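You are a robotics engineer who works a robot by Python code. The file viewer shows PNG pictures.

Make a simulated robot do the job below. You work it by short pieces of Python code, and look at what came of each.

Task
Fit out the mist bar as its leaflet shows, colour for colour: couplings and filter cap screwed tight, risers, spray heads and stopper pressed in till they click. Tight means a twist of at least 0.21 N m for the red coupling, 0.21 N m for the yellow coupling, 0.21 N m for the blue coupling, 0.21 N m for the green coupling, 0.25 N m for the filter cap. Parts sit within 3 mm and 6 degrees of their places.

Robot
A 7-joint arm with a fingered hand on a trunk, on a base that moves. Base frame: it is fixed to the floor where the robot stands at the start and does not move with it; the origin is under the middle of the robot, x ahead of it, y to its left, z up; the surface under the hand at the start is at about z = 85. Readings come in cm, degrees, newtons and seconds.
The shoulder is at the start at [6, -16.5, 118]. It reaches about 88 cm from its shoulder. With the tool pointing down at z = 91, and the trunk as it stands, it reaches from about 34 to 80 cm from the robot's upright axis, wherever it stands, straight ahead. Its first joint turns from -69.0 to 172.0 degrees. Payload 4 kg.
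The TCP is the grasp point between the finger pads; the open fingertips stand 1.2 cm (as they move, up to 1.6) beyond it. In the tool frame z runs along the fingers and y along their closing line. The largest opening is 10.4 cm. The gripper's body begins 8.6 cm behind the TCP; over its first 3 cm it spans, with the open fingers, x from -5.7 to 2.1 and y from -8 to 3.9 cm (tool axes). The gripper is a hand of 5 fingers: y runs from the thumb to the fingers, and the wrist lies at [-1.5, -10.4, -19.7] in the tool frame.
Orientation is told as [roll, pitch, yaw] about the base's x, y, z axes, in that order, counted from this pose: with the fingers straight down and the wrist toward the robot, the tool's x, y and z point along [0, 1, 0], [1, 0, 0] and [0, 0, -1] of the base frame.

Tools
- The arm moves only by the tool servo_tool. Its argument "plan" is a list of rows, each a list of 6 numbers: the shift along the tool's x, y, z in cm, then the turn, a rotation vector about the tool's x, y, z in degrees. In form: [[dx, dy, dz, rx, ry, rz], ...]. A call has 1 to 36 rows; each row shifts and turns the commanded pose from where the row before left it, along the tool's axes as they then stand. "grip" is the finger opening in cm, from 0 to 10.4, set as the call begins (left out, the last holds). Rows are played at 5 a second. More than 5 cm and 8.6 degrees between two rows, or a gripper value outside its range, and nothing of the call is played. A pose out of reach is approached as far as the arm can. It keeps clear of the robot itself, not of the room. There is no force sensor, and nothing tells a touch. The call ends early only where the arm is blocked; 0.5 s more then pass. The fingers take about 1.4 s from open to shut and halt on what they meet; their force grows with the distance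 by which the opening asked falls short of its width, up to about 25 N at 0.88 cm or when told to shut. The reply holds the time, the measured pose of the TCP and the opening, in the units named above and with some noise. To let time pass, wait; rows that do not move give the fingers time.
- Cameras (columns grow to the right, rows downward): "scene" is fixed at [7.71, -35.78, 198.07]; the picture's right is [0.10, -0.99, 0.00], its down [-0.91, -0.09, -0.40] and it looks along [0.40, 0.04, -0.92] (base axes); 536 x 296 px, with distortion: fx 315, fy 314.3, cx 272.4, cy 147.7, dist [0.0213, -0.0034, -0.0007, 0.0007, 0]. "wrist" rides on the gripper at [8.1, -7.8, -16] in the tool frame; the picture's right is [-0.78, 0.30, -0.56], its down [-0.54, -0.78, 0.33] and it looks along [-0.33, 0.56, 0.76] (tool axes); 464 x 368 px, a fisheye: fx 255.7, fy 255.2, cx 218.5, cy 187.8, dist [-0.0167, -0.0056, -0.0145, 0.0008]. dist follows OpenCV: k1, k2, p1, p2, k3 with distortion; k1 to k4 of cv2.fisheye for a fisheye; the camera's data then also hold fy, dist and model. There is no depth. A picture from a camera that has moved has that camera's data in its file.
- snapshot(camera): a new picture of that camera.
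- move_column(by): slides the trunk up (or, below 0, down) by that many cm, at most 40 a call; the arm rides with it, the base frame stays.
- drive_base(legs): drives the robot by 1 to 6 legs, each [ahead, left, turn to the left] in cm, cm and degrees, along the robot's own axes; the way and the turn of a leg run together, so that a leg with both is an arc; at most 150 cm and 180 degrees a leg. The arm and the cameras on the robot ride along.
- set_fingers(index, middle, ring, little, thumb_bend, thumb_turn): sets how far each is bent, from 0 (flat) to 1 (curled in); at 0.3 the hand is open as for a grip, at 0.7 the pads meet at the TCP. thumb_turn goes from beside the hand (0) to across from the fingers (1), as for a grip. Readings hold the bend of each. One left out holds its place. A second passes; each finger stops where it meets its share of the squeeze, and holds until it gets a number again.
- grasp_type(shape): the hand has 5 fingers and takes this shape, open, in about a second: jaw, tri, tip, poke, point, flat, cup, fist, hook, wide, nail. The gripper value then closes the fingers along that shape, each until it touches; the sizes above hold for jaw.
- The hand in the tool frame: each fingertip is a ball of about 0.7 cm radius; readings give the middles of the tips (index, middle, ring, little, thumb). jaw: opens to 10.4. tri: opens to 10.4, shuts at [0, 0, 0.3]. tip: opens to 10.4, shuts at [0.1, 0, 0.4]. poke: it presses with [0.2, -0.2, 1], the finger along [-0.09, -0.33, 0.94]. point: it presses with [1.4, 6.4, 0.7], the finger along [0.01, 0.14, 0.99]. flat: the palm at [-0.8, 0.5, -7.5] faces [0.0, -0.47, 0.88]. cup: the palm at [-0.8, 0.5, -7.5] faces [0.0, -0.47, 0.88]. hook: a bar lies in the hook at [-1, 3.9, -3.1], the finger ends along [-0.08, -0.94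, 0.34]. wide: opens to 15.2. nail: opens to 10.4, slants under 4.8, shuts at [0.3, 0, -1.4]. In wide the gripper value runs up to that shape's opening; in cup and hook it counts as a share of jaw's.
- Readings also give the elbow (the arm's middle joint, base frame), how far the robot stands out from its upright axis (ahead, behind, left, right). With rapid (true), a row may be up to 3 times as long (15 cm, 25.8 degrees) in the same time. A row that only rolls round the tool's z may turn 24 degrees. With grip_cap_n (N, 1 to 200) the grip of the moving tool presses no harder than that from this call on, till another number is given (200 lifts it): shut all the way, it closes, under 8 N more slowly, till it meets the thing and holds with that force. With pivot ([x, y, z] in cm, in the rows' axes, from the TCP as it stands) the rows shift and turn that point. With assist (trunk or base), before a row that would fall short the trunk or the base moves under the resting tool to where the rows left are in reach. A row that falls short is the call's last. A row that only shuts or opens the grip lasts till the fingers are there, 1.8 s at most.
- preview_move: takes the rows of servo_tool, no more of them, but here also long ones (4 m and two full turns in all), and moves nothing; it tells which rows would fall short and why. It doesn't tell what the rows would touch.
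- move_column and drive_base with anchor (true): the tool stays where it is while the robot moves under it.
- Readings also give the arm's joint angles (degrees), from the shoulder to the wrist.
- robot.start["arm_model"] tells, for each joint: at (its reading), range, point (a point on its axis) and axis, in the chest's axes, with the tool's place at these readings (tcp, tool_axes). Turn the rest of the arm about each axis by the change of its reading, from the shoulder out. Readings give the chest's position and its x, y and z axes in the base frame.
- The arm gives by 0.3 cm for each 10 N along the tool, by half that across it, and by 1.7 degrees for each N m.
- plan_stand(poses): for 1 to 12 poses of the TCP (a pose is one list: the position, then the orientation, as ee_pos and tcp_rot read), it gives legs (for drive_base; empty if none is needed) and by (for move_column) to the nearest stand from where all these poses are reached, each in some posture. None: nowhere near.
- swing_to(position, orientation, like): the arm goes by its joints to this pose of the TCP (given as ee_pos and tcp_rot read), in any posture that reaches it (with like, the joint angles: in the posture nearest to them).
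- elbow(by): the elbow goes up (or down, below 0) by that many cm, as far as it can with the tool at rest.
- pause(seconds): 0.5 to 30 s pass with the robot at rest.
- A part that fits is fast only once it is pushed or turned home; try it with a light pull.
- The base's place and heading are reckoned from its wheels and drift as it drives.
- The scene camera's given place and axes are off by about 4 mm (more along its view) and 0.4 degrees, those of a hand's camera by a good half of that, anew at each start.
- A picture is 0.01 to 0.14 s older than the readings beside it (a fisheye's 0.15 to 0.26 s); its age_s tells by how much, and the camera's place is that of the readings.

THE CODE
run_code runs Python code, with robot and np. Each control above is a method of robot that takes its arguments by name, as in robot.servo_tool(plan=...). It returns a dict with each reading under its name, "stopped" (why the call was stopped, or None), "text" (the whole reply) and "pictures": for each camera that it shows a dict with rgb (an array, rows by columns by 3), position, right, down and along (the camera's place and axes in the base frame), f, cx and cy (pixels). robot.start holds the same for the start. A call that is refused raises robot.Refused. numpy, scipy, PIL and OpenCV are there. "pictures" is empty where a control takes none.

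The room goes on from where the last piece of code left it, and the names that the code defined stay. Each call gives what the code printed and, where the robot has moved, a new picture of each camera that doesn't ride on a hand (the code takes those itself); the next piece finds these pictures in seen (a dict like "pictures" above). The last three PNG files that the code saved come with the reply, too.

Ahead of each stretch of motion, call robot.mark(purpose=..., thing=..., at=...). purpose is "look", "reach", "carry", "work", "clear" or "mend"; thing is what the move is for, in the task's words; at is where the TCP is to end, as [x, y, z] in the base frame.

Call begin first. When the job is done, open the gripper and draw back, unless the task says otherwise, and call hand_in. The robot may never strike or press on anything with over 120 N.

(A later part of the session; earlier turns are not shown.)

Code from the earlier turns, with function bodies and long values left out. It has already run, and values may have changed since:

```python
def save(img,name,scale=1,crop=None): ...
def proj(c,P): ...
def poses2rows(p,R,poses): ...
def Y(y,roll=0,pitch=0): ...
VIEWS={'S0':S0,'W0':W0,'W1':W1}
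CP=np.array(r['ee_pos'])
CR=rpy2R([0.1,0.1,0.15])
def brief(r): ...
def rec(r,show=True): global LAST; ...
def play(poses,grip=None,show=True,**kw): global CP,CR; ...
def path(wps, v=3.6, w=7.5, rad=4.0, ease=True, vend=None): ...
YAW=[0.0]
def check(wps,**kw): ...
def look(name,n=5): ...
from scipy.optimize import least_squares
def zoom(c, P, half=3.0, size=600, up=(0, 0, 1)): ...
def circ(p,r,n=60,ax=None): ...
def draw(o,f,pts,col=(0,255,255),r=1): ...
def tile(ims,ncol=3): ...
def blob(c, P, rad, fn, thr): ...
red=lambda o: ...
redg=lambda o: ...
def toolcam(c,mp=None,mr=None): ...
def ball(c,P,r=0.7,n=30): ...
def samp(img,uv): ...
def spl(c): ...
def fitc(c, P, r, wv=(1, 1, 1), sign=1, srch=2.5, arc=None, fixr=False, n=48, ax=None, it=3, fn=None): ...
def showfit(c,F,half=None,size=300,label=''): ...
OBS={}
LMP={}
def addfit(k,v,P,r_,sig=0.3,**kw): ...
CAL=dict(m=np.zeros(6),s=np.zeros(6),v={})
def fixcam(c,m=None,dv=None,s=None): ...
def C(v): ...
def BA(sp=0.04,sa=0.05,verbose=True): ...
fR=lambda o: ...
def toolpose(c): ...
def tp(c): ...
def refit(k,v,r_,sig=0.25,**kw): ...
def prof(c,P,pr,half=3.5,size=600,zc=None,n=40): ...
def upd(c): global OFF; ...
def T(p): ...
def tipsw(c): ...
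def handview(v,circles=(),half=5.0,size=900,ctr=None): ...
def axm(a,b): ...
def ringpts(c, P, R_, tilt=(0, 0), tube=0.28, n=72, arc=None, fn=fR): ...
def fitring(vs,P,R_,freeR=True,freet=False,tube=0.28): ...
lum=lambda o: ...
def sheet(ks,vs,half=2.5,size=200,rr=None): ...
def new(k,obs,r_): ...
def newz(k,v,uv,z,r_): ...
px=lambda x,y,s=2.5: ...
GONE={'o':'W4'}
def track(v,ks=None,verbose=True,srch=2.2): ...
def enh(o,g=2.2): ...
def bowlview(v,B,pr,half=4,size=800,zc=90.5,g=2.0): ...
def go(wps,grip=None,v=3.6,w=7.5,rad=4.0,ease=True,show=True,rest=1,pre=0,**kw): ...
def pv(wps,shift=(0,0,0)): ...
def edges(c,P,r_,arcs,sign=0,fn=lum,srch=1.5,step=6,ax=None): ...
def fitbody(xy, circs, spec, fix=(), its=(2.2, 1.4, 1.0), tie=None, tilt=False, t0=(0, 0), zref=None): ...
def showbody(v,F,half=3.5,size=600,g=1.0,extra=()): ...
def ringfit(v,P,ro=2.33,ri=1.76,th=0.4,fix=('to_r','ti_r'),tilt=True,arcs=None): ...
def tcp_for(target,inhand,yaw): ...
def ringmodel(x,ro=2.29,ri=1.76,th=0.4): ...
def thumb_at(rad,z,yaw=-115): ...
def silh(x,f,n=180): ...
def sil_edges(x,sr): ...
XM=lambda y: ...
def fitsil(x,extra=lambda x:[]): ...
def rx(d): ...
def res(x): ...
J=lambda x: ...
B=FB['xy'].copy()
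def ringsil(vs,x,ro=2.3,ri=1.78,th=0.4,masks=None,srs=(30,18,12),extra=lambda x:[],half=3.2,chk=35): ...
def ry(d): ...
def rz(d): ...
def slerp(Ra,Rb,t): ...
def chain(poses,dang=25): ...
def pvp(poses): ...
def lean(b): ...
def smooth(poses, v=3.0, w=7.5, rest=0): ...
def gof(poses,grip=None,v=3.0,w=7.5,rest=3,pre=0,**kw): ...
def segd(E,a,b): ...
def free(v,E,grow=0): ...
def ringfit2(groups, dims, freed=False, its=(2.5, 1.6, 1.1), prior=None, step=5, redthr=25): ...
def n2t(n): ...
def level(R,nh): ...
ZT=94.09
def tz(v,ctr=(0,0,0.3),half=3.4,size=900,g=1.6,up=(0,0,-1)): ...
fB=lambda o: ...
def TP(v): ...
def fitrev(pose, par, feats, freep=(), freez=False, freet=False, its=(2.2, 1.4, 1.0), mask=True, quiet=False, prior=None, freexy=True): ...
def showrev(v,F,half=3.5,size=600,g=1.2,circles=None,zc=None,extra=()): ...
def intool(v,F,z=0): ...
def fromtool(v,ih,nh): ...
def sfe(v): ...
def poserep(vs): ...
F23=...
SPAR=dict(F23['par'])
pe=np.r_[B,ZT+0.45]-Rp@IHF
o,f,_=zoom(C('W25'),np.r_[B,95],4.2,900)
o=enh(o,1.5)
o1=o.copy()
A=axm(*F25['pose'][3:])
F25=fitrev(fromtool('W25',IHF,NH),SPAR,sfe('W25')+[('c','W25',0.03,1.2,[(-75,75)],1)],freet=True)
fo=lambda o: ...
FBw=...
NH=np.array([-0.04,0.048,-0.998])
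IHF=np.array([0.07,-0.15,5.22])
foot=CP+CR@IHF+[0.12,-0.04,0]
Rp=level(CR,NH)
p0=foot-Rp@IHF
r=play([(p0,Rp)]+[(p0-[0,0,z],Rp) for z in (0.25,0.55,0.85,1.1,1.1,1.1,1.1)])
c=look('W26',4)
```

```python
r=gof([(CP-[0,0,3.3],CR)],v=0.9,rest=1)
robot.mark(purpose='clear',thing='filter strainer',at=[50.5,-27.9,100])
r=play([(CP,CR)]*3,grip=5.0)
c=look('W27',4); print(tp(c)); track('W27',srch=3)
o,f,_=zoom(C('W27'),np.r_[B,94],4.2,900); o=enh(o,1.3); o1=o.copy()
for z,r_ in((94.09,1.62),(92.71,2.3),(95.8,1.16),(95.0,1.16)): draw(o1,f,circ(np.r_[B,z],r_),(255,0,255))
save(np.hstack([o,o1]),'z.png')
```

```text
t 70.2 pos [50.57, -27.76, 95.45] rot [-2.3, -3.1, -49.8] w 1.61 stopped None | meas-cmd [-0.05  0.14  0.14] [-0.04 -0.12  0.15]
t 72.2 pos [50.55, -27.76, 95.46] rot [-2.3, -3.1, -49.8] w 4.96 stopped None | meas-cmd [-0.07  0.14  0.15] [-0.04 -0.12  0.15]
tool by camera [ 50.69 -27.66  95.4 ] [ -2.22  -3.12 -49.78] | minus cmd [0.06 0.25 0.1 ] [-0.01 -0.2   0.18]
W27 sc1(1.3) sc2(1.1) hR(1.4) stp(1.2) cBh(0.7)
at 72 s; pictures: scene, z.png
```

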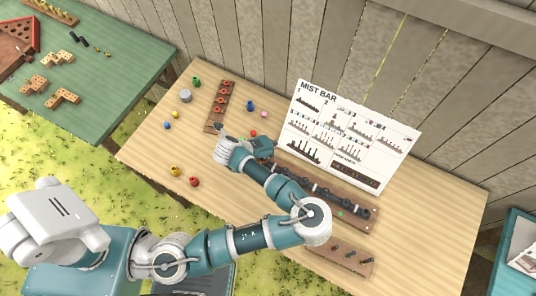

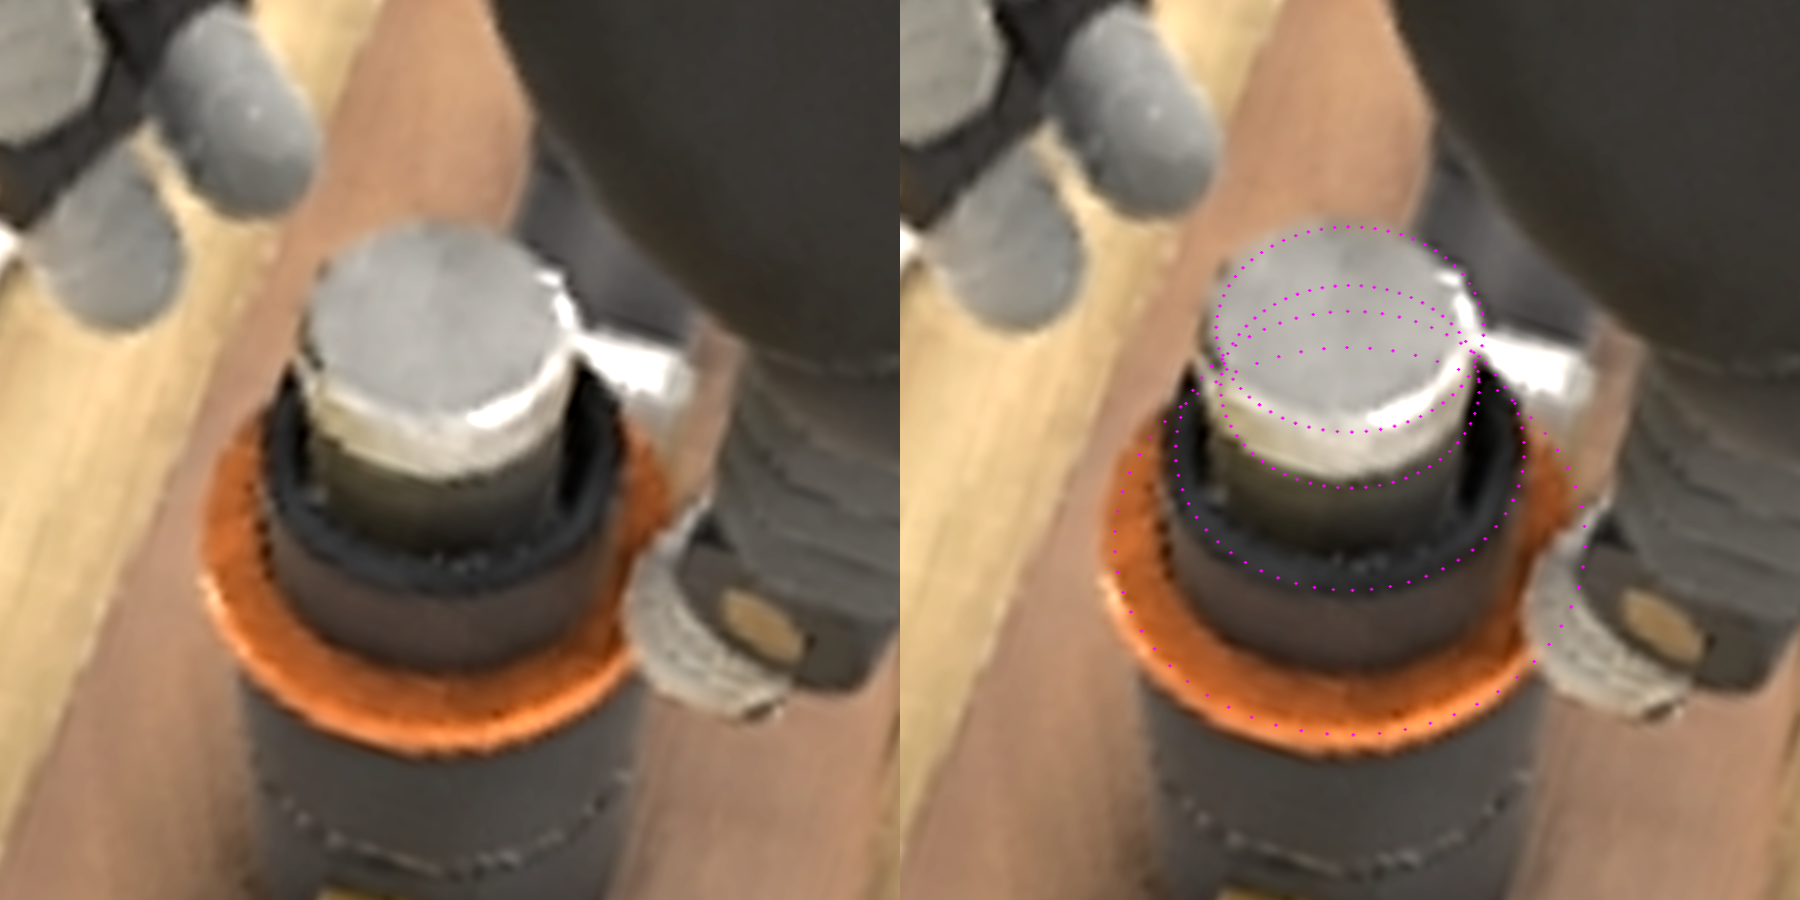

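```python
robot.mark(purpose='reach',thing='filter cap',at=[77,7.3,87.9])
OFF=np.array([0.06,0.2,0.08]); YC=12; CAPP=LMP['cap'].copy()
pg=tcp_for(np.r_[CAPP[:2],87.45],[0,0,0.38],YC)
r=gof([(CP+[0,0,3.5],CR),(T((54,-23,100.5)),Y(-42)),(T((74,4,97)),Y(5)),(T(pg+[0,0,5.5]),Y(YC)),(T(pg),Y(YC))],grip=6.6,v=3.4,rest=4); print(r['fingertips'],r['joint angles'])
c=look('W28',5); print(tp(c)); track('W28',srch=3)
CPAR=dict(zt=3.55,rt=2.3,rb=2.33,z0=0.03)
def cfe(v): return [('c',v,'zt','rt',[(95,265)],0),('c',v,'zt','rt',[(-80,80)],1),('c',v,'z0','rb',[(-80,80)],-1),('s',v,(0.5,2.9),'rb',(-1,1),-1)]
F28=fitrev(np.r_[CAPP[:2],85,0,0],CPAR,cfe('W28'),freep=('rt','rb','z0')); print(intool('W28',F28))
save(showrev('W28',F28,5,900),'z.png'); save(c['rgb'],'w.png',2)
```

```text
t 76.7 pos [77.05, 7.35, 87.76] rot [-0.1, 0.1, 12.0] w 6.60 stopped None | meas-cmd [0.1  0.26 0.01] [-0.12  0.08  0.  ]
[[0.88, 3.99, 0.39], [-0.89, 4.02, 0.47], [-2.47, -0.72, -5.5], [-3.67, -0.82, -6.18], [-0.03, -4.06, 0.32]] [90.7, 14.4, -111.1, 65.6, -112.1, 44.9, -124.8]
tool by camera [77.05  7.33 87.6 ] [ 0.1  -0.04 12.02] | minus cmd [ 0.1   0.24 -0.15] [ 0.11 -0.01  0.02]
W28 w2(1.0) hY(1.4)
pose [76.928  7.254 85.   ] [0. 0.] sd [0.01 0.01 0.   0.   0.  ] {'rt': 2.29, 'rb': 2.29, 'z0': -0.37} e 0.38 n 68
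(array([-0.05436064, -0.13648285,  2.60036778]), array([ 1.75959371e-03,  6.11190707e-04, -9.99998265e-01]))
at 77 s; pictures: scene, z.png, w.png
```

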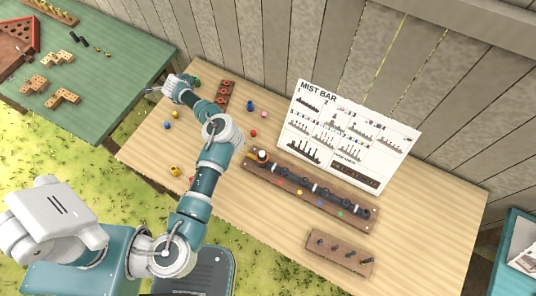

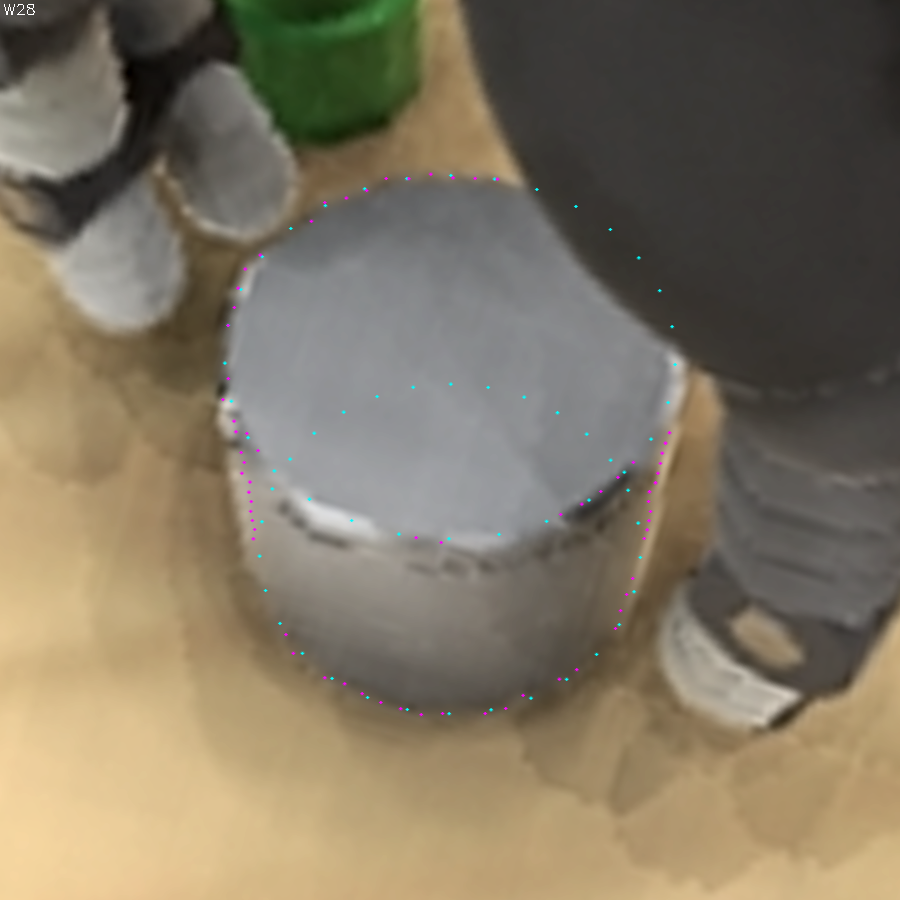

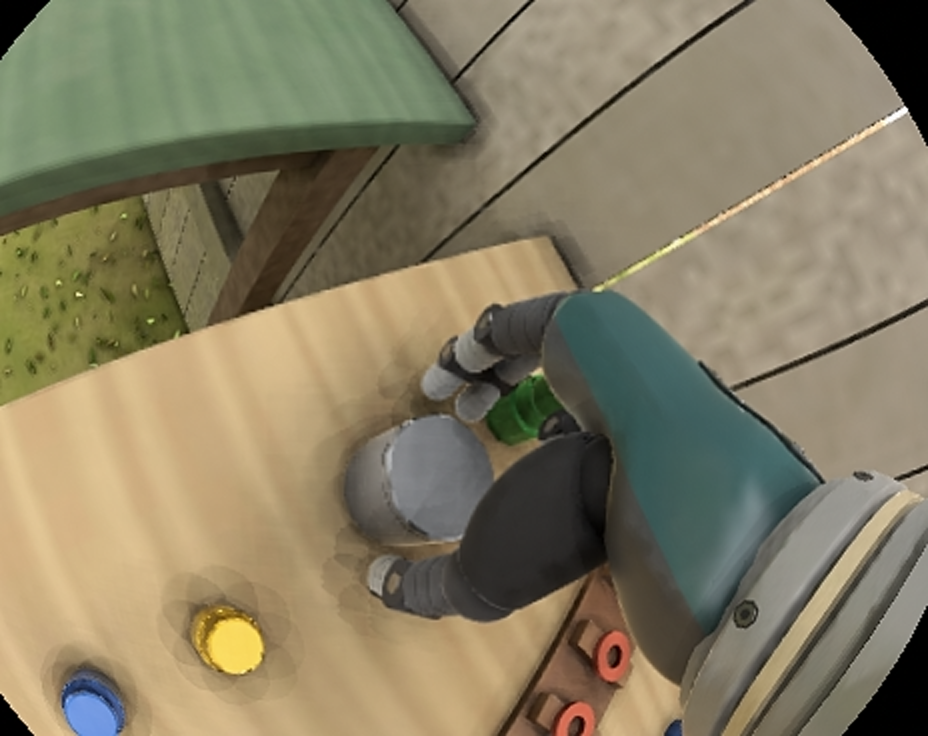

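```python
r=play([(CP,CR)],grip=0,grip_cap_n=14); print(r['fingertips'])
robot.mark(purpose='carry',thing='filter cap onto the bowl',at=[50.5,-27.9,96.5])
OFF=np.array([0.02,0.24,0.03]); YB=15
print(pvp([(CP+[0,0,8],CR),(np.r_[B,101],Y(YB)),(np.r_[B,96],Y(YB))]+[(np.r_[B,96],Y(y)) for y in range(-10,-311,-25)]))
r=gof([(CP+[0,0,5],CR),(T((72,1,99)),Y(12)),(T((54,-23.5,102.5)),Y(YB)),(T(np.r_[B,101.2]),Y(YB)),(T(np.r_[B,99.6]),Y(YB))],v=3.2,rest=4); print(r['fingertips'],r['joint angles'],r['elbow'])
c=look('W29',6); print(tp(c)); track('W29',srch=3)
save(np.hstack([tz('W28',(0,0,2),5.5,900,1.2)[0],tz('W29',(0,0,2),5.5,900,1.2)[0]]),'z.png')
```

```text
t 78.2 pos [77.05, 7.36, 87.76] rot [-0.1, 0.1, 12.0] w 4.12 stopped None | meas-cmd [0.1  0.27 0.01] [-0.12  0.08  0.  ]
[[0.89, 2.57, 0.46], [-0.89, 2.64, 0.26], [-2.5, -0.68, -5.66], [-3.54, -0.81, -6.38], [0.08, -2.84, 0.23]]
every row is in reach
t 82.8 pos [50.27, -27.78, 99.55] rot [0.2, 0.0, 15.2] w 3.88 stopped None | meas-cmd [-0.22  0.31 -0.02] [0.19 0.05 0.2 ]
[[0.88, 2.5, 0.36], [-0.97, 2.58, 0.35], [-2.5, -0.48, -6.54], [-3.65, -0.57, -6.94], [0.08, -2.84, 0.23]] [113.5, 94.7, -109.8, 123.4, -99.5, 58.3, -163.4] [11.64, -45.35, 117.24]
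tool by camera [ 50.44 -27.96  99.34] [ 0.34 -0.04 15.1 ] | minus cmd [-0.06  0.13 -0.23] [0.34 0.05 0.1 ]
W29 w1(0.7) w2(0.5) w3(0.4) w4(0.5) hY(1.5) hB(1.2) cGh(0.5) sc1(0.9) sc2(0.8) hG(1.1) hR(0.7) stp(0.2) cBh(0.9) dR(0.8)
at 83 s; pictures: scene, z.png
```

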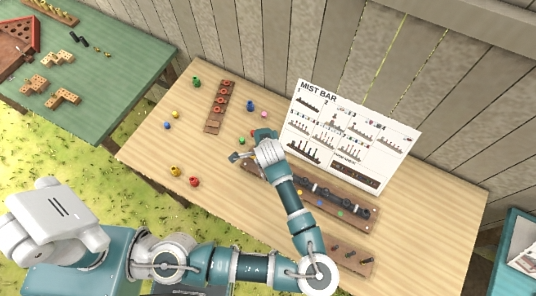

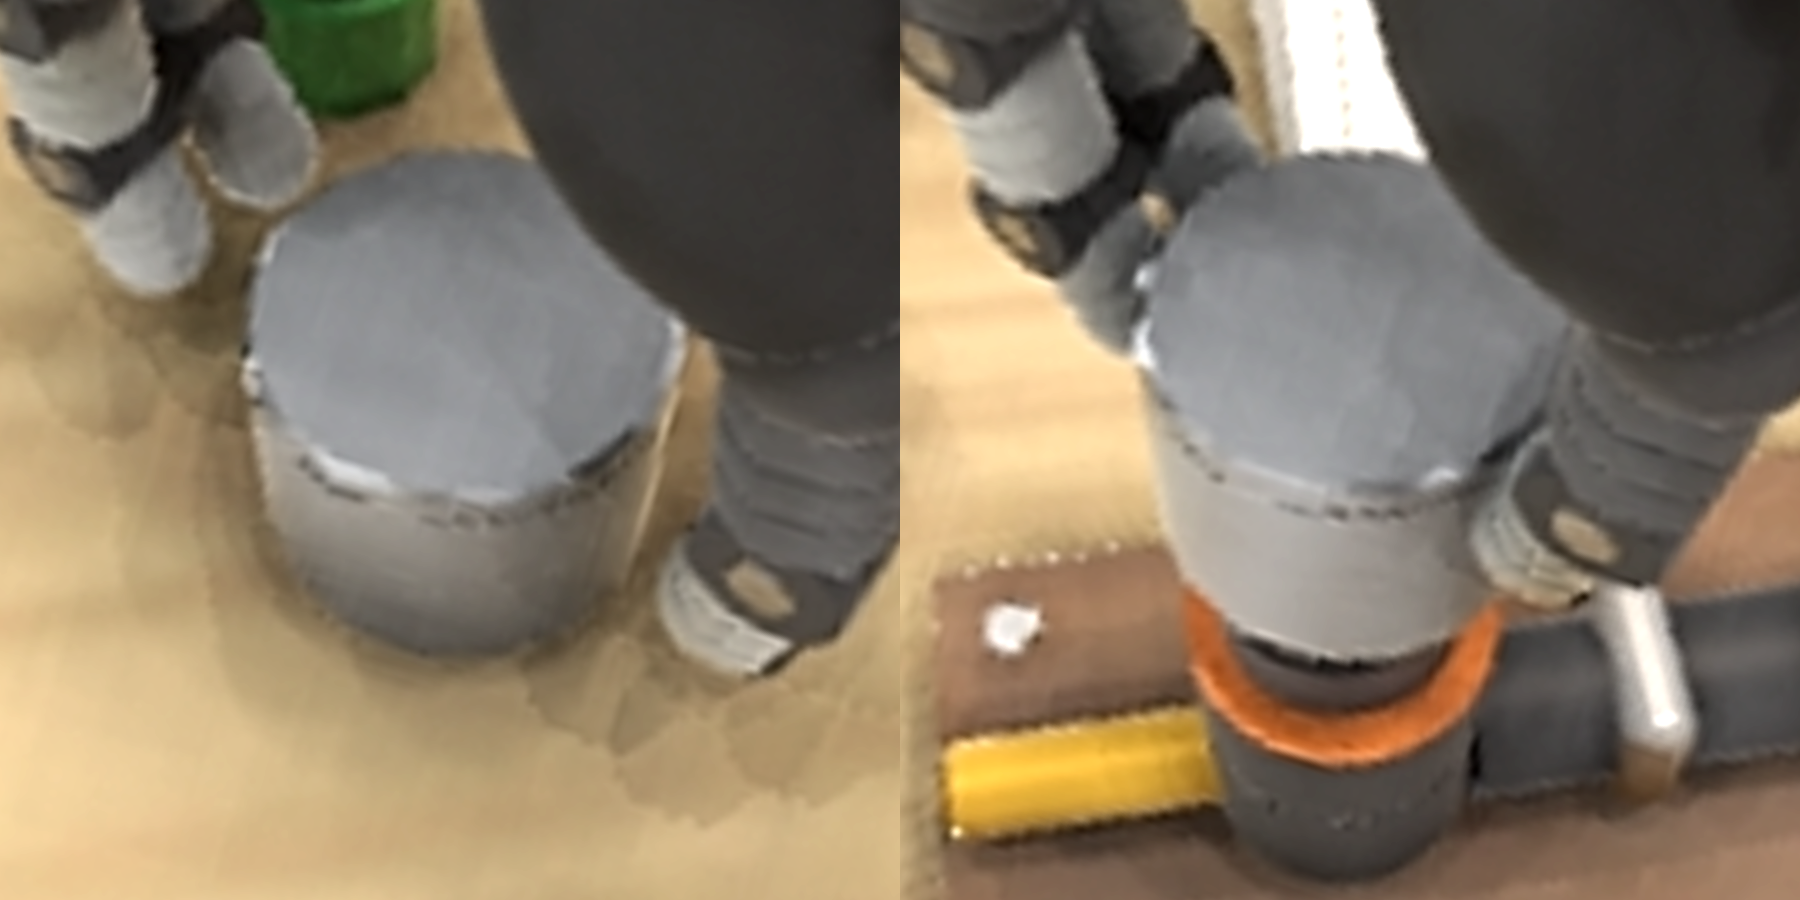

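```python
GONE['cap']='W28'; BA(sp=0.085,sa=0.07,verbose=False); poserep(['W25','W27','W28','W29']); print(np.round(CAL['m'],3))
CPAR=dict(zt=3.75,rt=2.3,rb=2.33,z0=0.03)
F28=fitrev(np.r_[CAPP[:2],84.85,0,0],CPAR,cfe('W28')+cfe('W3')+cfe('W2')+cfe('W4')+cfe('W7'),freep=('rt','rb','zt'),freez=True); print(intool('W28',F28),intool('W28',F28,3.7))
F28b=fitrev(F28['pose'],F28['par'],cfe('W28'),freet=True); print(intool('W28',F28b),intool('W28',F28b,3.7))
def cfh(v): return [('c',v,'zt','rt',[(95,265)],0),('c',v,'zt','rt',[(-80,80)],0),('c',v,'z0','rb',[(-80,80)],0),('s',v,(0.5,2.9),'rb',(-1,1),0)]
F29=fitrev(fromtool('W29',*intool('W28',F28)),F28['par'],cfh('W29'),freet=True); print(intool('W29',F29),intool('W29',F29,3.7))
def bfe(v): return [('c',v,92.86,'rn',[(-70,70)],-1,fo),('s',v,(88.6,91.2),'rb',(-1,1),-1),('c',v,86.87,'rb',[(-70,70)],-1)]
FBw=fitrev(np.r_[B,0,0,0],dict(rn=1.73,rb=2.21),bfe('W29'))
print('cap - bowl',np.round(F29['pose'][:2]-FBw['pose'][:2],3))
save(np.hstack([showrev('W28',F28b,4,640),showrev('W29',F29,4,640),showrev('W29',FBw,4,640,g=1.6)]),'z.png')
```

```text
W25 true-cmd [ 0.    0.22 -0.03] [0.11 0.14 0.13] | read-cmd [0.02 0.22 0.07]
W27 true-cmd [0.02 0.16 0.05] [-0.03 -0.18  0.16] | read-cmd [-0.07  0.14  0.15]
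W28 true-cmd [ 0.15  0.23 -0.12] [ 0.1  -0.02  0.02] | read-cmd [0.1  0.26 0.01]
W29 true-cmd [-0.12  0.14 -0.21] [0.32 0.06 0.18] | read-cmd [-0.22  0.31 -0.02]
[-0.05  -0.184  0.168 -0.041  0.083  0.15 ]
pose [76.905  7.287 84.817] [0. 0.] sd [0.01 0.01 0.02 0.   0.  ] {'rt': 2.35, 'rb': 2.28, 'zt': 3.78} e 0.33 n 481
(array([ 6.11166499e-04, -1.99609422e-01,  2.81173435e+00]), array([ 1.57690023e-03,  7.75866047e-04, -9.99998456e-01])) (array([ 0.0064457 , -0.19673872, -0.88825994]), array([ 1.57690023e-03,  7.75866047e-04, -9.99998456e-01]))
pose [76.912  7.315 84.817] [ 0.9 -0.4] sd [0.02 0.02 0.   0.45 0.38] {} e 0.33 n 70
(array([ 0.02709113, -0.18681415,  2.81178603]), array([-0.01280635, -0.00887953, -0.99987857])) (array([-0.02029237, -0.21966842, -0.88776467]), array([-0.01280635, -0.00887953, -0.99987857]))
pose [ 50.189 -27.833  96.549] [0.7 1.8] sd [0.03 0.02 0.   0.49 0.58] {} e 0.35 n 46
(array([ 0.14035336, -0.14673562,  2.81254402]), array([-0.01425464,  0.02688863, -0.9995368 ])) (array([ 0.08761118, -0.04724768, -0.88574212]), array([-0.01425464,  0.02688863, -0.9995368 ]))
pose [ 50.533 -27.883   0.   ] [0. 0.] sd [0.02 0.01 0.   0.   0.  ] {} e 0.28 n 57
cap - bowl [-0.344  0.05 ]
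at 83 s; pictures: z.png
```

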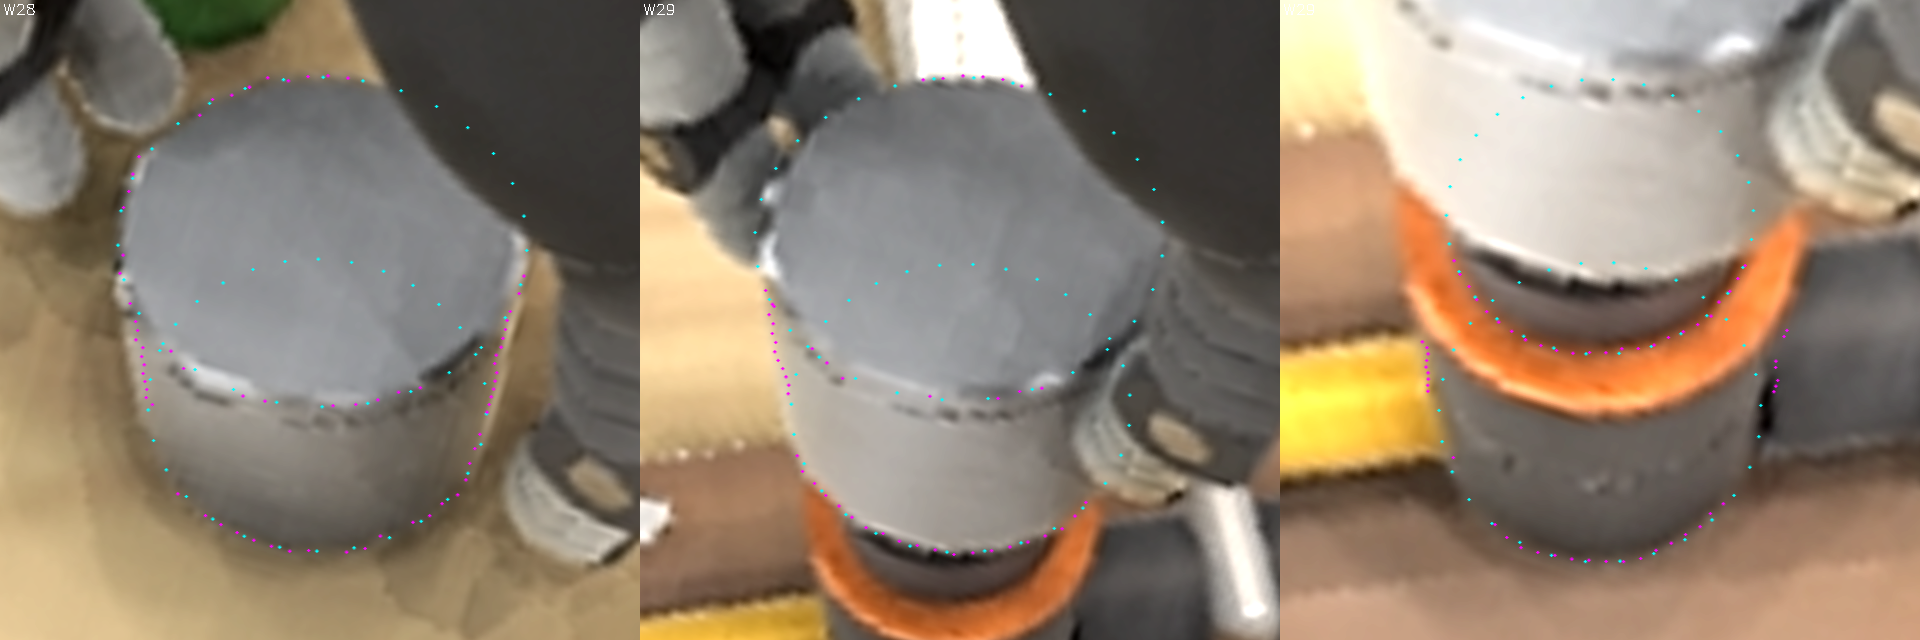

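```python
p0=CP+[0.3,-0.01,0]
r=gof([(p0-[0,0,0.4],CR),(p0-[0,0,2.1],CR)],v=0.8,rest=4); print(r['fingertips'])
c=look('W30',6); print(tp(c)); track('W30',srch=3)
CPAR=dict(zt=3.7,rt=2.33,rb=2.36,z0=0.1)
F30=fitrev(fromtool('W30',[0.05,-0.12,2.81],[0,0,-1]),CPAR,cfh('W30'),freet=True,freep=('z0','rt')); print(intool('W30',F30),intool('W30',F30,3.7))
FBw=fitrev(np.r_[B,0,0,0],dict(rn=1.73,rb=2.21),bfe('W30')[1:]+[('c','W30',92.31,2.3,[(-70,70)],1,fo)])
print('cap - bowl',np.round(F30['pose'][:2]-FBw['pose'][:2],3))
o,f,_=zoom(C('W30'),np.r_[B,94],5,900)
save(np.hstack([enh(o,1.2),showrev('W30',F30,5,900,zc=0,extra=[(np.r_[FBw['pose'][:2],92.31],2.3),(np.r_[FBw['pose'][:2],86.87],2.21)])]),'z.png')
```

```text
t 84.5 pos [50.67, -27.99, 97.5] rot [0.2, 0.0, 15.2] w 3.93 stopped None | meas-cmd [-0.12  0.11  0.03] [0.19 0.05 0.2 ]
[[0.88, 2.5, 0.36], [-0.79, 2.53, 0.32], [-2.56, -0.54, -6.65], [-3.65, -0.57, -6.94], [0.09, -2.92, 0.2]]
tool by camera [ 50.85 -28.07  97.38] [ 0.19  0.02 15.21] | minus cmd [ 0.06  0.03 -0.09] [0.18 0.07 0.21]
W30 w1(0.3) w2(0.4) w3(0.2) hY(0.6) hB(0.5) sc1(0.7) sc2(0.4) hG(0.4) hR(0.3) stp(0.3) cBh(0.1) dR(0.6)
pose [ 50.708 -27.992  94.571] [0.7 1.7] sd [0.06 0.04 0.   0.76 1.07] {'z0': 0.11, 'rt': 2.39} e 0.30 n 52
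(array([ 0.1044278 , -0.11901991,  2.81017765]), array([-0.01558264,  0.02500499, -0.99956587])) (array([ 0.04677202, -0.02650145, -0.88821607]), array([-0.01558264,  0.02500499, -0.99956587]))
pose [ 50.638 -27.987   0.   ] [0. 0.] sd [0.02 0.02 0.   0.   0.  ] {} e 0.46 n 52
cap - bowl [ 0.07  -0.006]
at 85 s; pictures: scene, z.png
```

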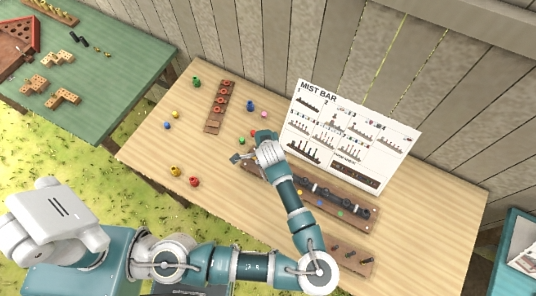

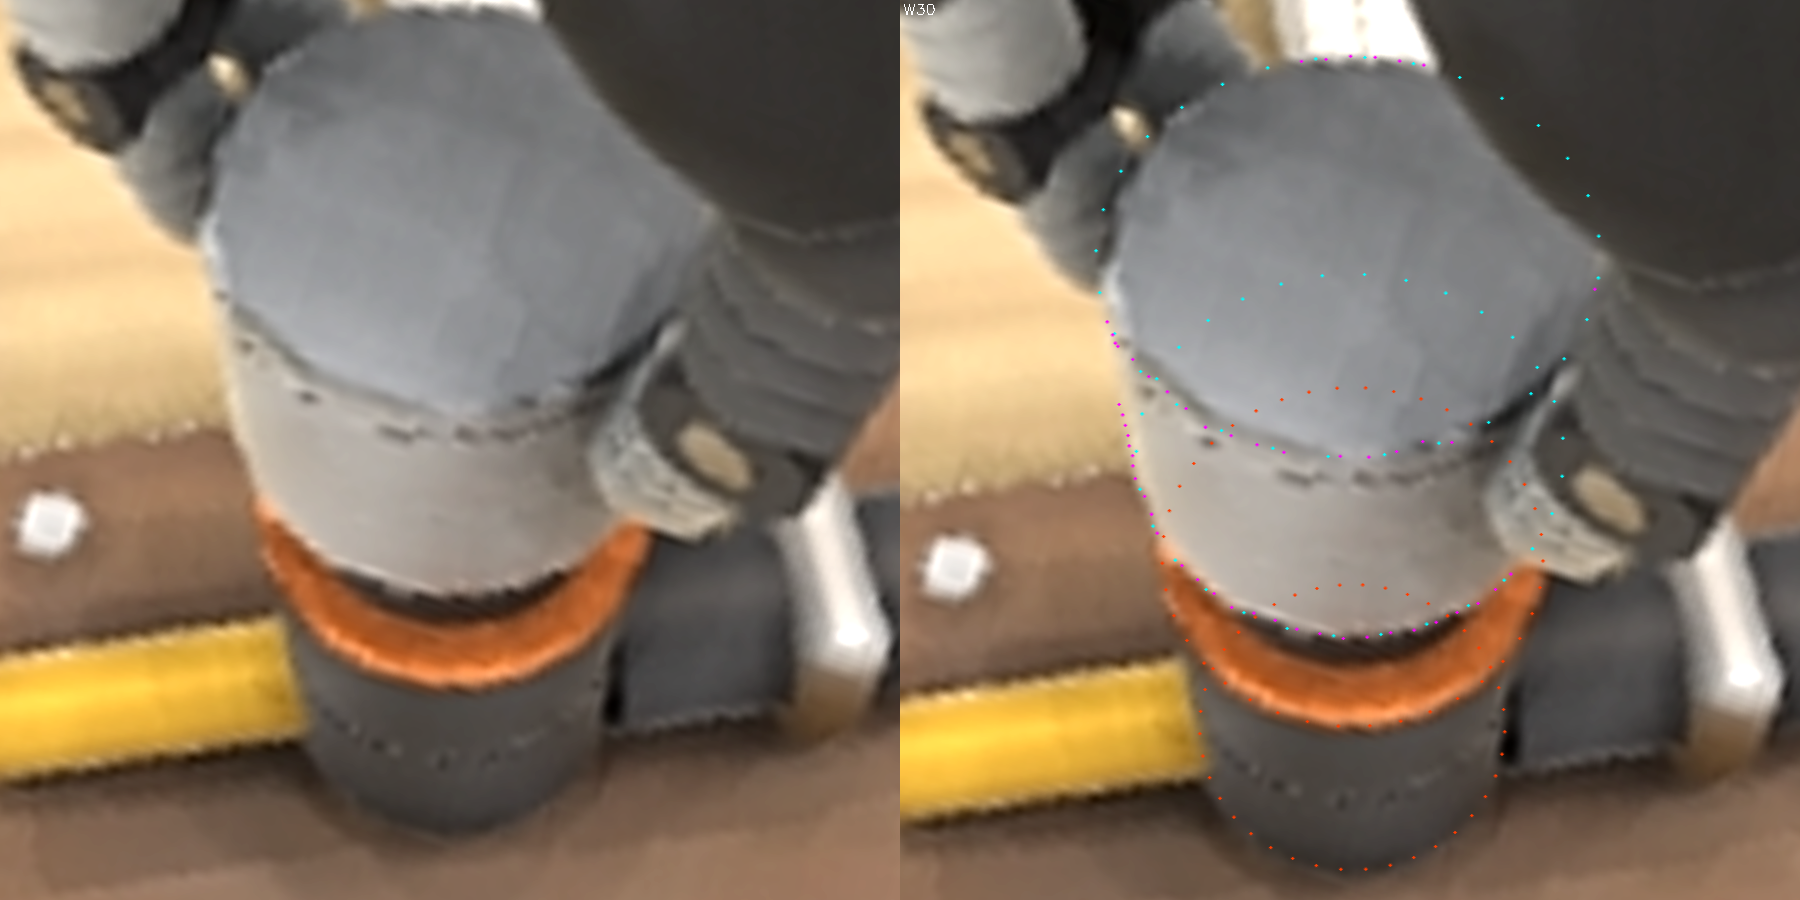

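```python
FT=np.array([0.08,-0.11,2.7]); foot=CP+CR@FT+[-0.06,0.0,0]; Rp=ry(-0.8)@CR; p0=foot-Rp@FT
r=play([(p0,Rp)]+[(p0-[0,0,z],Rp) for z in (0.3,0.6,0.9,1.15,1.3,1.3,1.3,1.3)]); print(r['fingertips'])
c=look('W31',6); print(tp(c)); track('W31',srch=3)
def reg(v,sp=0.09,sa=0.06,ks=None):
    # pose of one view from the known landmarks
    L=[(k,uv,sg) for (k,w),(uv,sg) in OBS.items() if w==v and (ks is None or k in ks)]
    if not L: return
    P=np.array([LMP[k] for k,_,_ in L]); U=np.array([u for _,u,_ in L]); S_=np.array([s for _,_,s in L])
    o=least_squares(lambda d:np.r_[((proj(fixcam(VIEWS[v],dv=d),P)-U)/S_[:,None]).ravel(),d[:3]/sp,d[3:]/sa],np.zeros(6),loss='soft_l1',f_scale=2); CAL['v'][v]=o.x
for v in('W30','W31'): reg(v)
poserep(['W29','W30','W31'])
save(np.hstack([tz('W30',(0,0,2),4.5,900,1.2)[0],tz('W31',(0,0,2),4.5,900,1.2)[0]]),'z.png')
```

```text
t 86.4 pos [50.52, -27.87, 96.47] rot [-0.2, -0.6, 15.3] w 3.93 stopped None | meas-cmd [-0.18  0.23  0.3 ] [-0.04  0.17  0.3 ]
[[0.88, 2.5, 0.36], [-0.88, 2.51, 0.3], [-2.56, -0.54, -6.65], [-3.65, -0.57, -6.94], [0.06, -3.02, 0.38]]
tool by camera [ 50.65 -27.81  96.33] [-0.3  -0.57 15.26] | minus cmd [-0.04  0.29  0.16] [-0.14  0.17  0.26]
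W31 w1(0.9) w2(0.9) w3(0.7) w4(1.1) hB(0.8) sc1(1.2) sc2(0.7) hG(0.6) hR(0.9) stp(0.5) cBh(0.8) dR(1.1)
W29 true-cmd [-0.12  0.14 -0.21] [0.32 0.06 0.18] | read-cmd [-0.22  0.31 -0.02]
W30 true-cmd [ 0.03  0.07 -0.07] [0.2  0.05 0.2 ] | read-cmd [-0.12  0.11  0.03]
W31 true-cmd [-0.03  0.21  0.24] [-0.13  0.14  0.23] | read-cmd [-0.18  0.23  0.3 ]
at 86 s; pictures: scene, z.png
```

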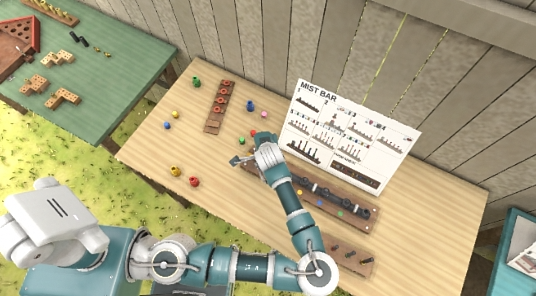

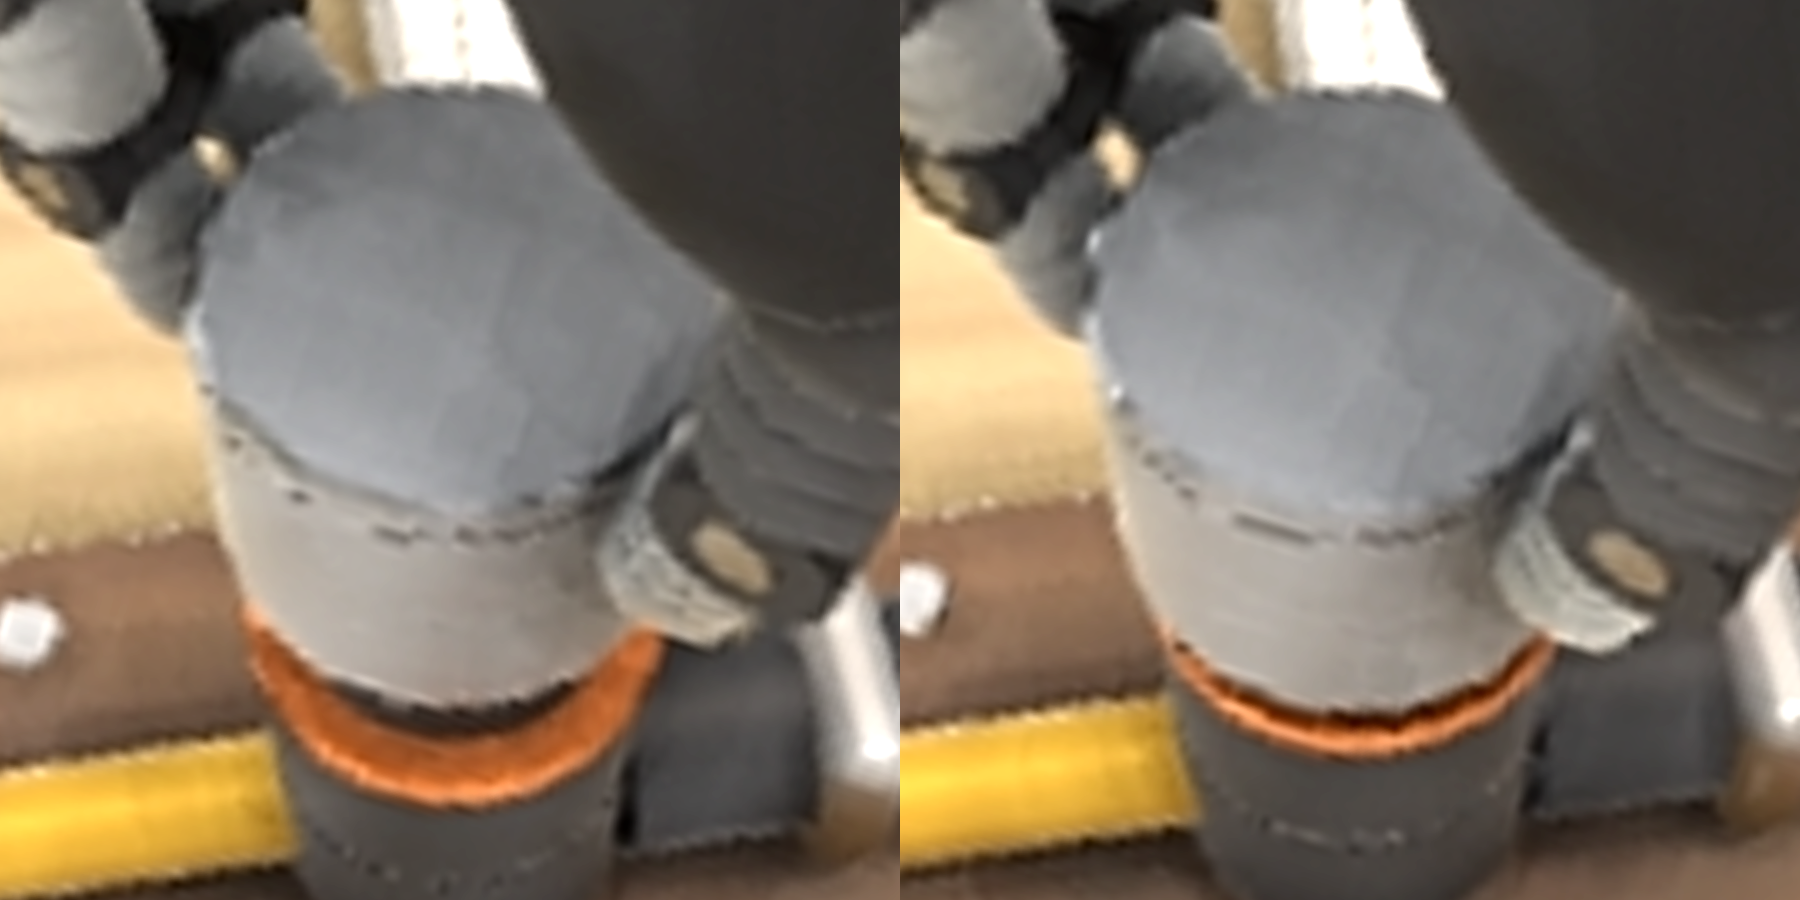

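```python
robot.mark(purpose='work',thing='screw the filter cap tight',at=[50.5,-27.9,95.5])
def turn(axis,ih,y1,dz,step=8.4,rest=4,blend=4,**kw):
    # turn about a vertical axis (in command coordinates); the tilt and any offset fade out over the first rows
    y0=YAW[0]; n=int(np.ceil(abs(y1-y0)/step+0.9)); wt=np.ones(n)
    if n>3: wt[0]=0.55; wt[-1]=0.55
    u=np.cumsum(wt)/wt.sum(); ih=np.r_[ih[:2],0]; z0=CP[2]
    e0=CP-(np.r_[axis,z0]-Y(y0)@ih); E0=CR@Y(y0).T; ps=[]
    for i,t in enumerate(u):
        y=y0+(y1-y0)*t; k=max(0,1-(i+1)/blend)
        ps.append((np.r_[axis,z0+dz*t]-Y(y)@ih+e0*k,slerp(np.eye(3),E0,k)@Y(y)))
    ps+=[ps[-1]]*min(rest,36-len(ps))
    t=robot.preview_move(plan=poses2rows(CP,CR,ps))['text']
    if not t.startswith('every row is in reach'): raise RuntimeError(t)
    r=play(ps,**kw); YAW[0]=y1; return r
print(YAW)
AXB=np.array([50.55,-28.07]); IHC=np.array([0.06,-0.1])
r=turn(AXB,IHC,-125,-0.12,step=8.3); print(r['fingertips'],r['joint angles'],r['elbow'])
c=look('W32',6); print(tp(c)); track('W32',srch=3); reg('W32'); poserep(['W32'])
save(np.hstack([tz('W31',(0,0,2),4.5,900,1.2)[0],tz('W32',(0,0,2),4.5,900,1.2)[0]]),'z.png')
```

```text
[np.float64(15.0)]
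t 90.9 pos [50.43, -27.83, 96.4] rot [0.0, -0.1, -124.8] w 3.87 stopped None | meas-cmd [-0.01  0.29  0.35] [-0.08  0.06  0.2 ]
[[0.95, 2.62, 0.49], [-0.86, 2.67, 0.35], [-2.56, -0.54, -6.65], [-3.65, -0.57, -6.94], [0.13, -2.86, 0.33]] [111.2, 55.6, -121.0, 104.7, -88.5, 111.0, -10.8] [31.69, -38.59, 124.25]
tool by camera [ 50.5  -27.89  96.31] [ 8.0000e-02 -1.5000e-01 -1.2469e+02] | minus cmd [0.06 0.23 0.26] [-0.17  0.02  0.31]
W32 sc1(0.1) sc2(0.4) hG(0.3) hR(1.0) dR(0.4) dY(0.4) dG(1.2) sc3(0.5) sc4(0.5)
W32 true-cmd [0.05 0.26 0.23] [-0.15  0.01  0.34] | read-cmd [-0.01  0.29  0.35]
at 91 s; pictures: scene, z.png
```

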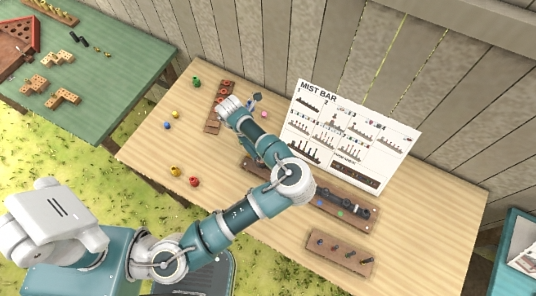

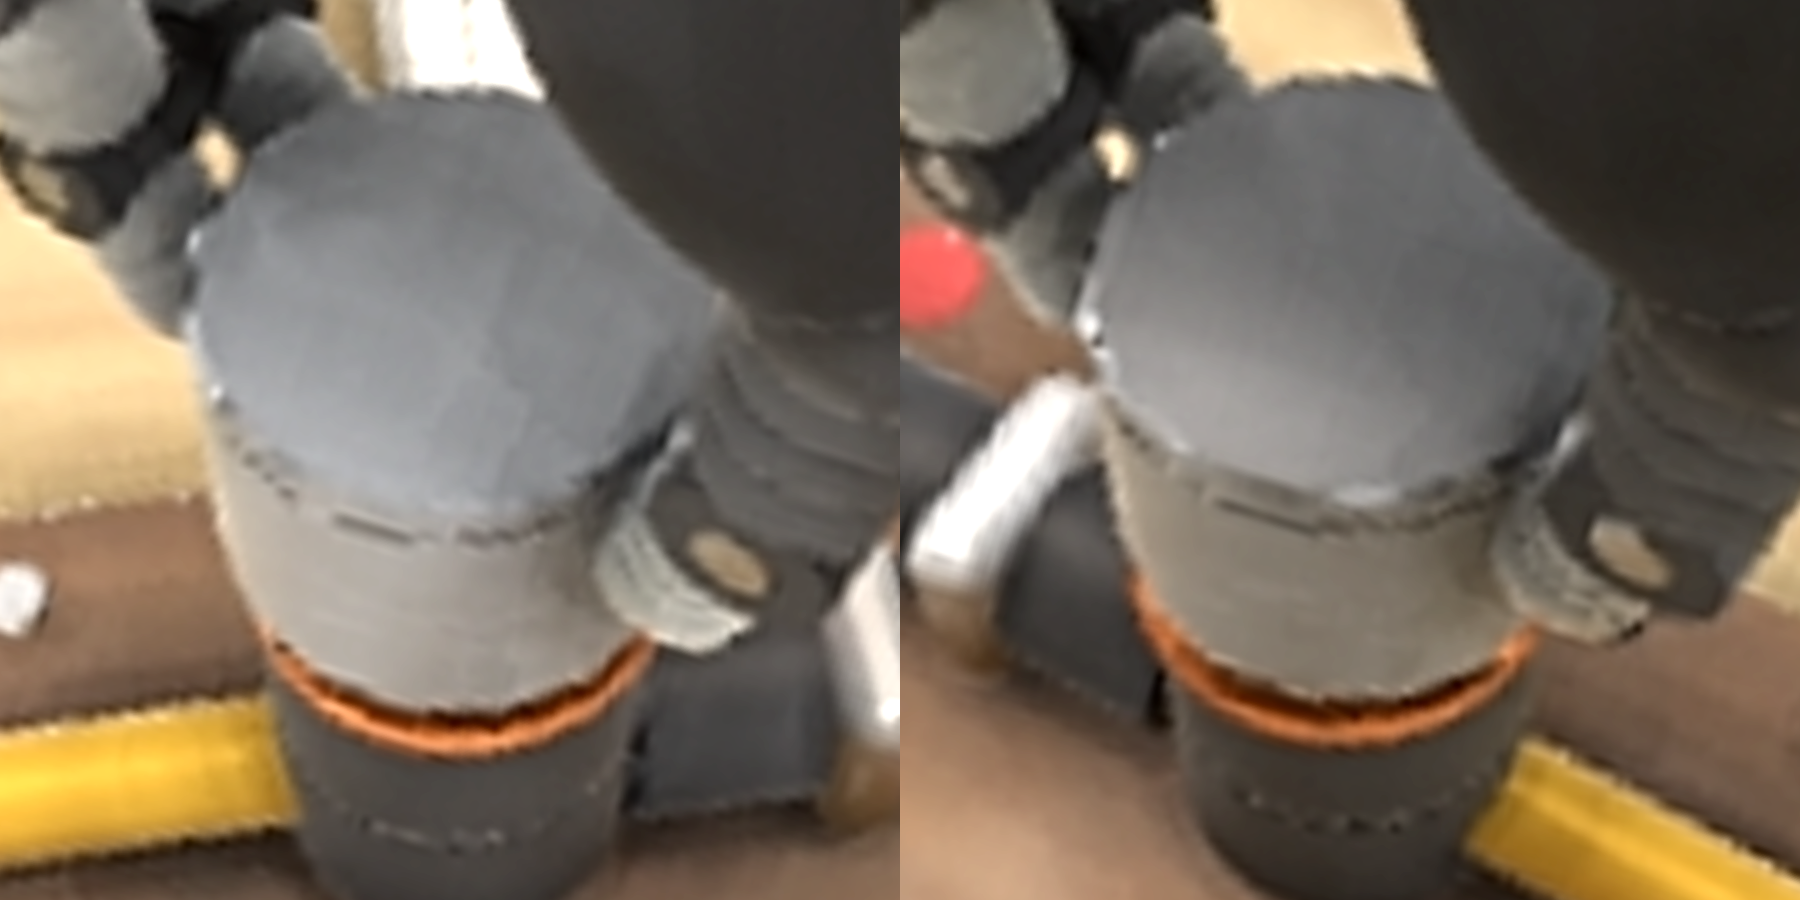

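```python
def bfe2(v): return [('s',v,(88.6,91.6),2.21,(-1,1),-1),('c',v,86.87,2.21,[(-70,70)],-1)]
ims=[]
for v in ('W31','W32'):
    Fb=fitrev(np.r_[B,0,0,0],dict(rb=2.21),bfe2(v))
    Fc=fitrev(np.r_[Fb['pose'][:2],93.5,0,0],dict(zt=3.7,rt=2.36,rb=2.36,z0=0.1),cfh(v),freez=True,freexy=False,its=(3,2,1.2))
    Fd=fitrev(Fc['pose'],dict(zt=3.7,rt=2.36,rb=2.36,z0=0.1),cfh(v),freet=True); print(intool(v,Fd),intool(v,Fd,3.7)[0])
    Fr=fitrev(np.r_[Fb['pose'][:2],0,0,0],dict(z=92.31),[('c',v,'z',2.3,[(-85,85)],1,fo)])
    ims.append(showrev(v,Fc,5,900,zc=-0.5,extra=[(np.r_[Fb['pose'][:2],92.31],2.3),(np.r_[Fb['pose'][:2],86.87],2.21)]))
save(np.hstack(ims),'z.png')
```

```text
pose [ 50.524 -27.918   0.   ] [0. 0.] sd [0.02 0.03 0.   0.   0.  ] {} e 0.56 n 34
pose [ 50.524 -27.918  93.552] [0. 0.] sd [0.   0.   0.03 0.   0.  ] {} e 0.65 n 38
pose [ 50.608 -27.824  93.552] [ 0.8 -3. ] sd [0.02 0.02 0.   0.49 0.61] {} e 0.44 n 51
(array([ 0.09481097, -0.07177413,  2.86296801]), array([-0.00516253, -0.0446074 , -0.99899126])) [ 0.07570962 -0.2368215  -0.83329963]
pose [ 50.605 -27.948   0.   ] [0. 0.] sd [0.02 0.02 0.   0.   0.  ] {} e 0.15 n 23
pose [ 50.526 -27.826   0.   ] [0. 0.] sd [0.02 0.02 0.   0.   0.  ] {} e 0.18 n 22
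pose [ 50.526 -27.826  93.502] [0. 0.] sd [0.   0.   0.03 0.   0.  ] {} e 0.70 n 46
pose [ 50.587 -27.857  93.502] [ 1.  -1.8] sd [0.02 0.02 0.   0.5  0.45] {} e 0.40 n 48
(array([ 0.07019025, -0.05863241,  2.77879029]), array([-0.015703  ,  0.03417188, -0.9992926 ])) [ 0.01208917  0.06780354 -0.91859233]
pose [ 50.516 -27.936   0.   ] [0. 0.] sd [0.01 0.02 0.   0.   0.  ] {} e 0.17 n 24
at 91 s; pictures: z.png
```

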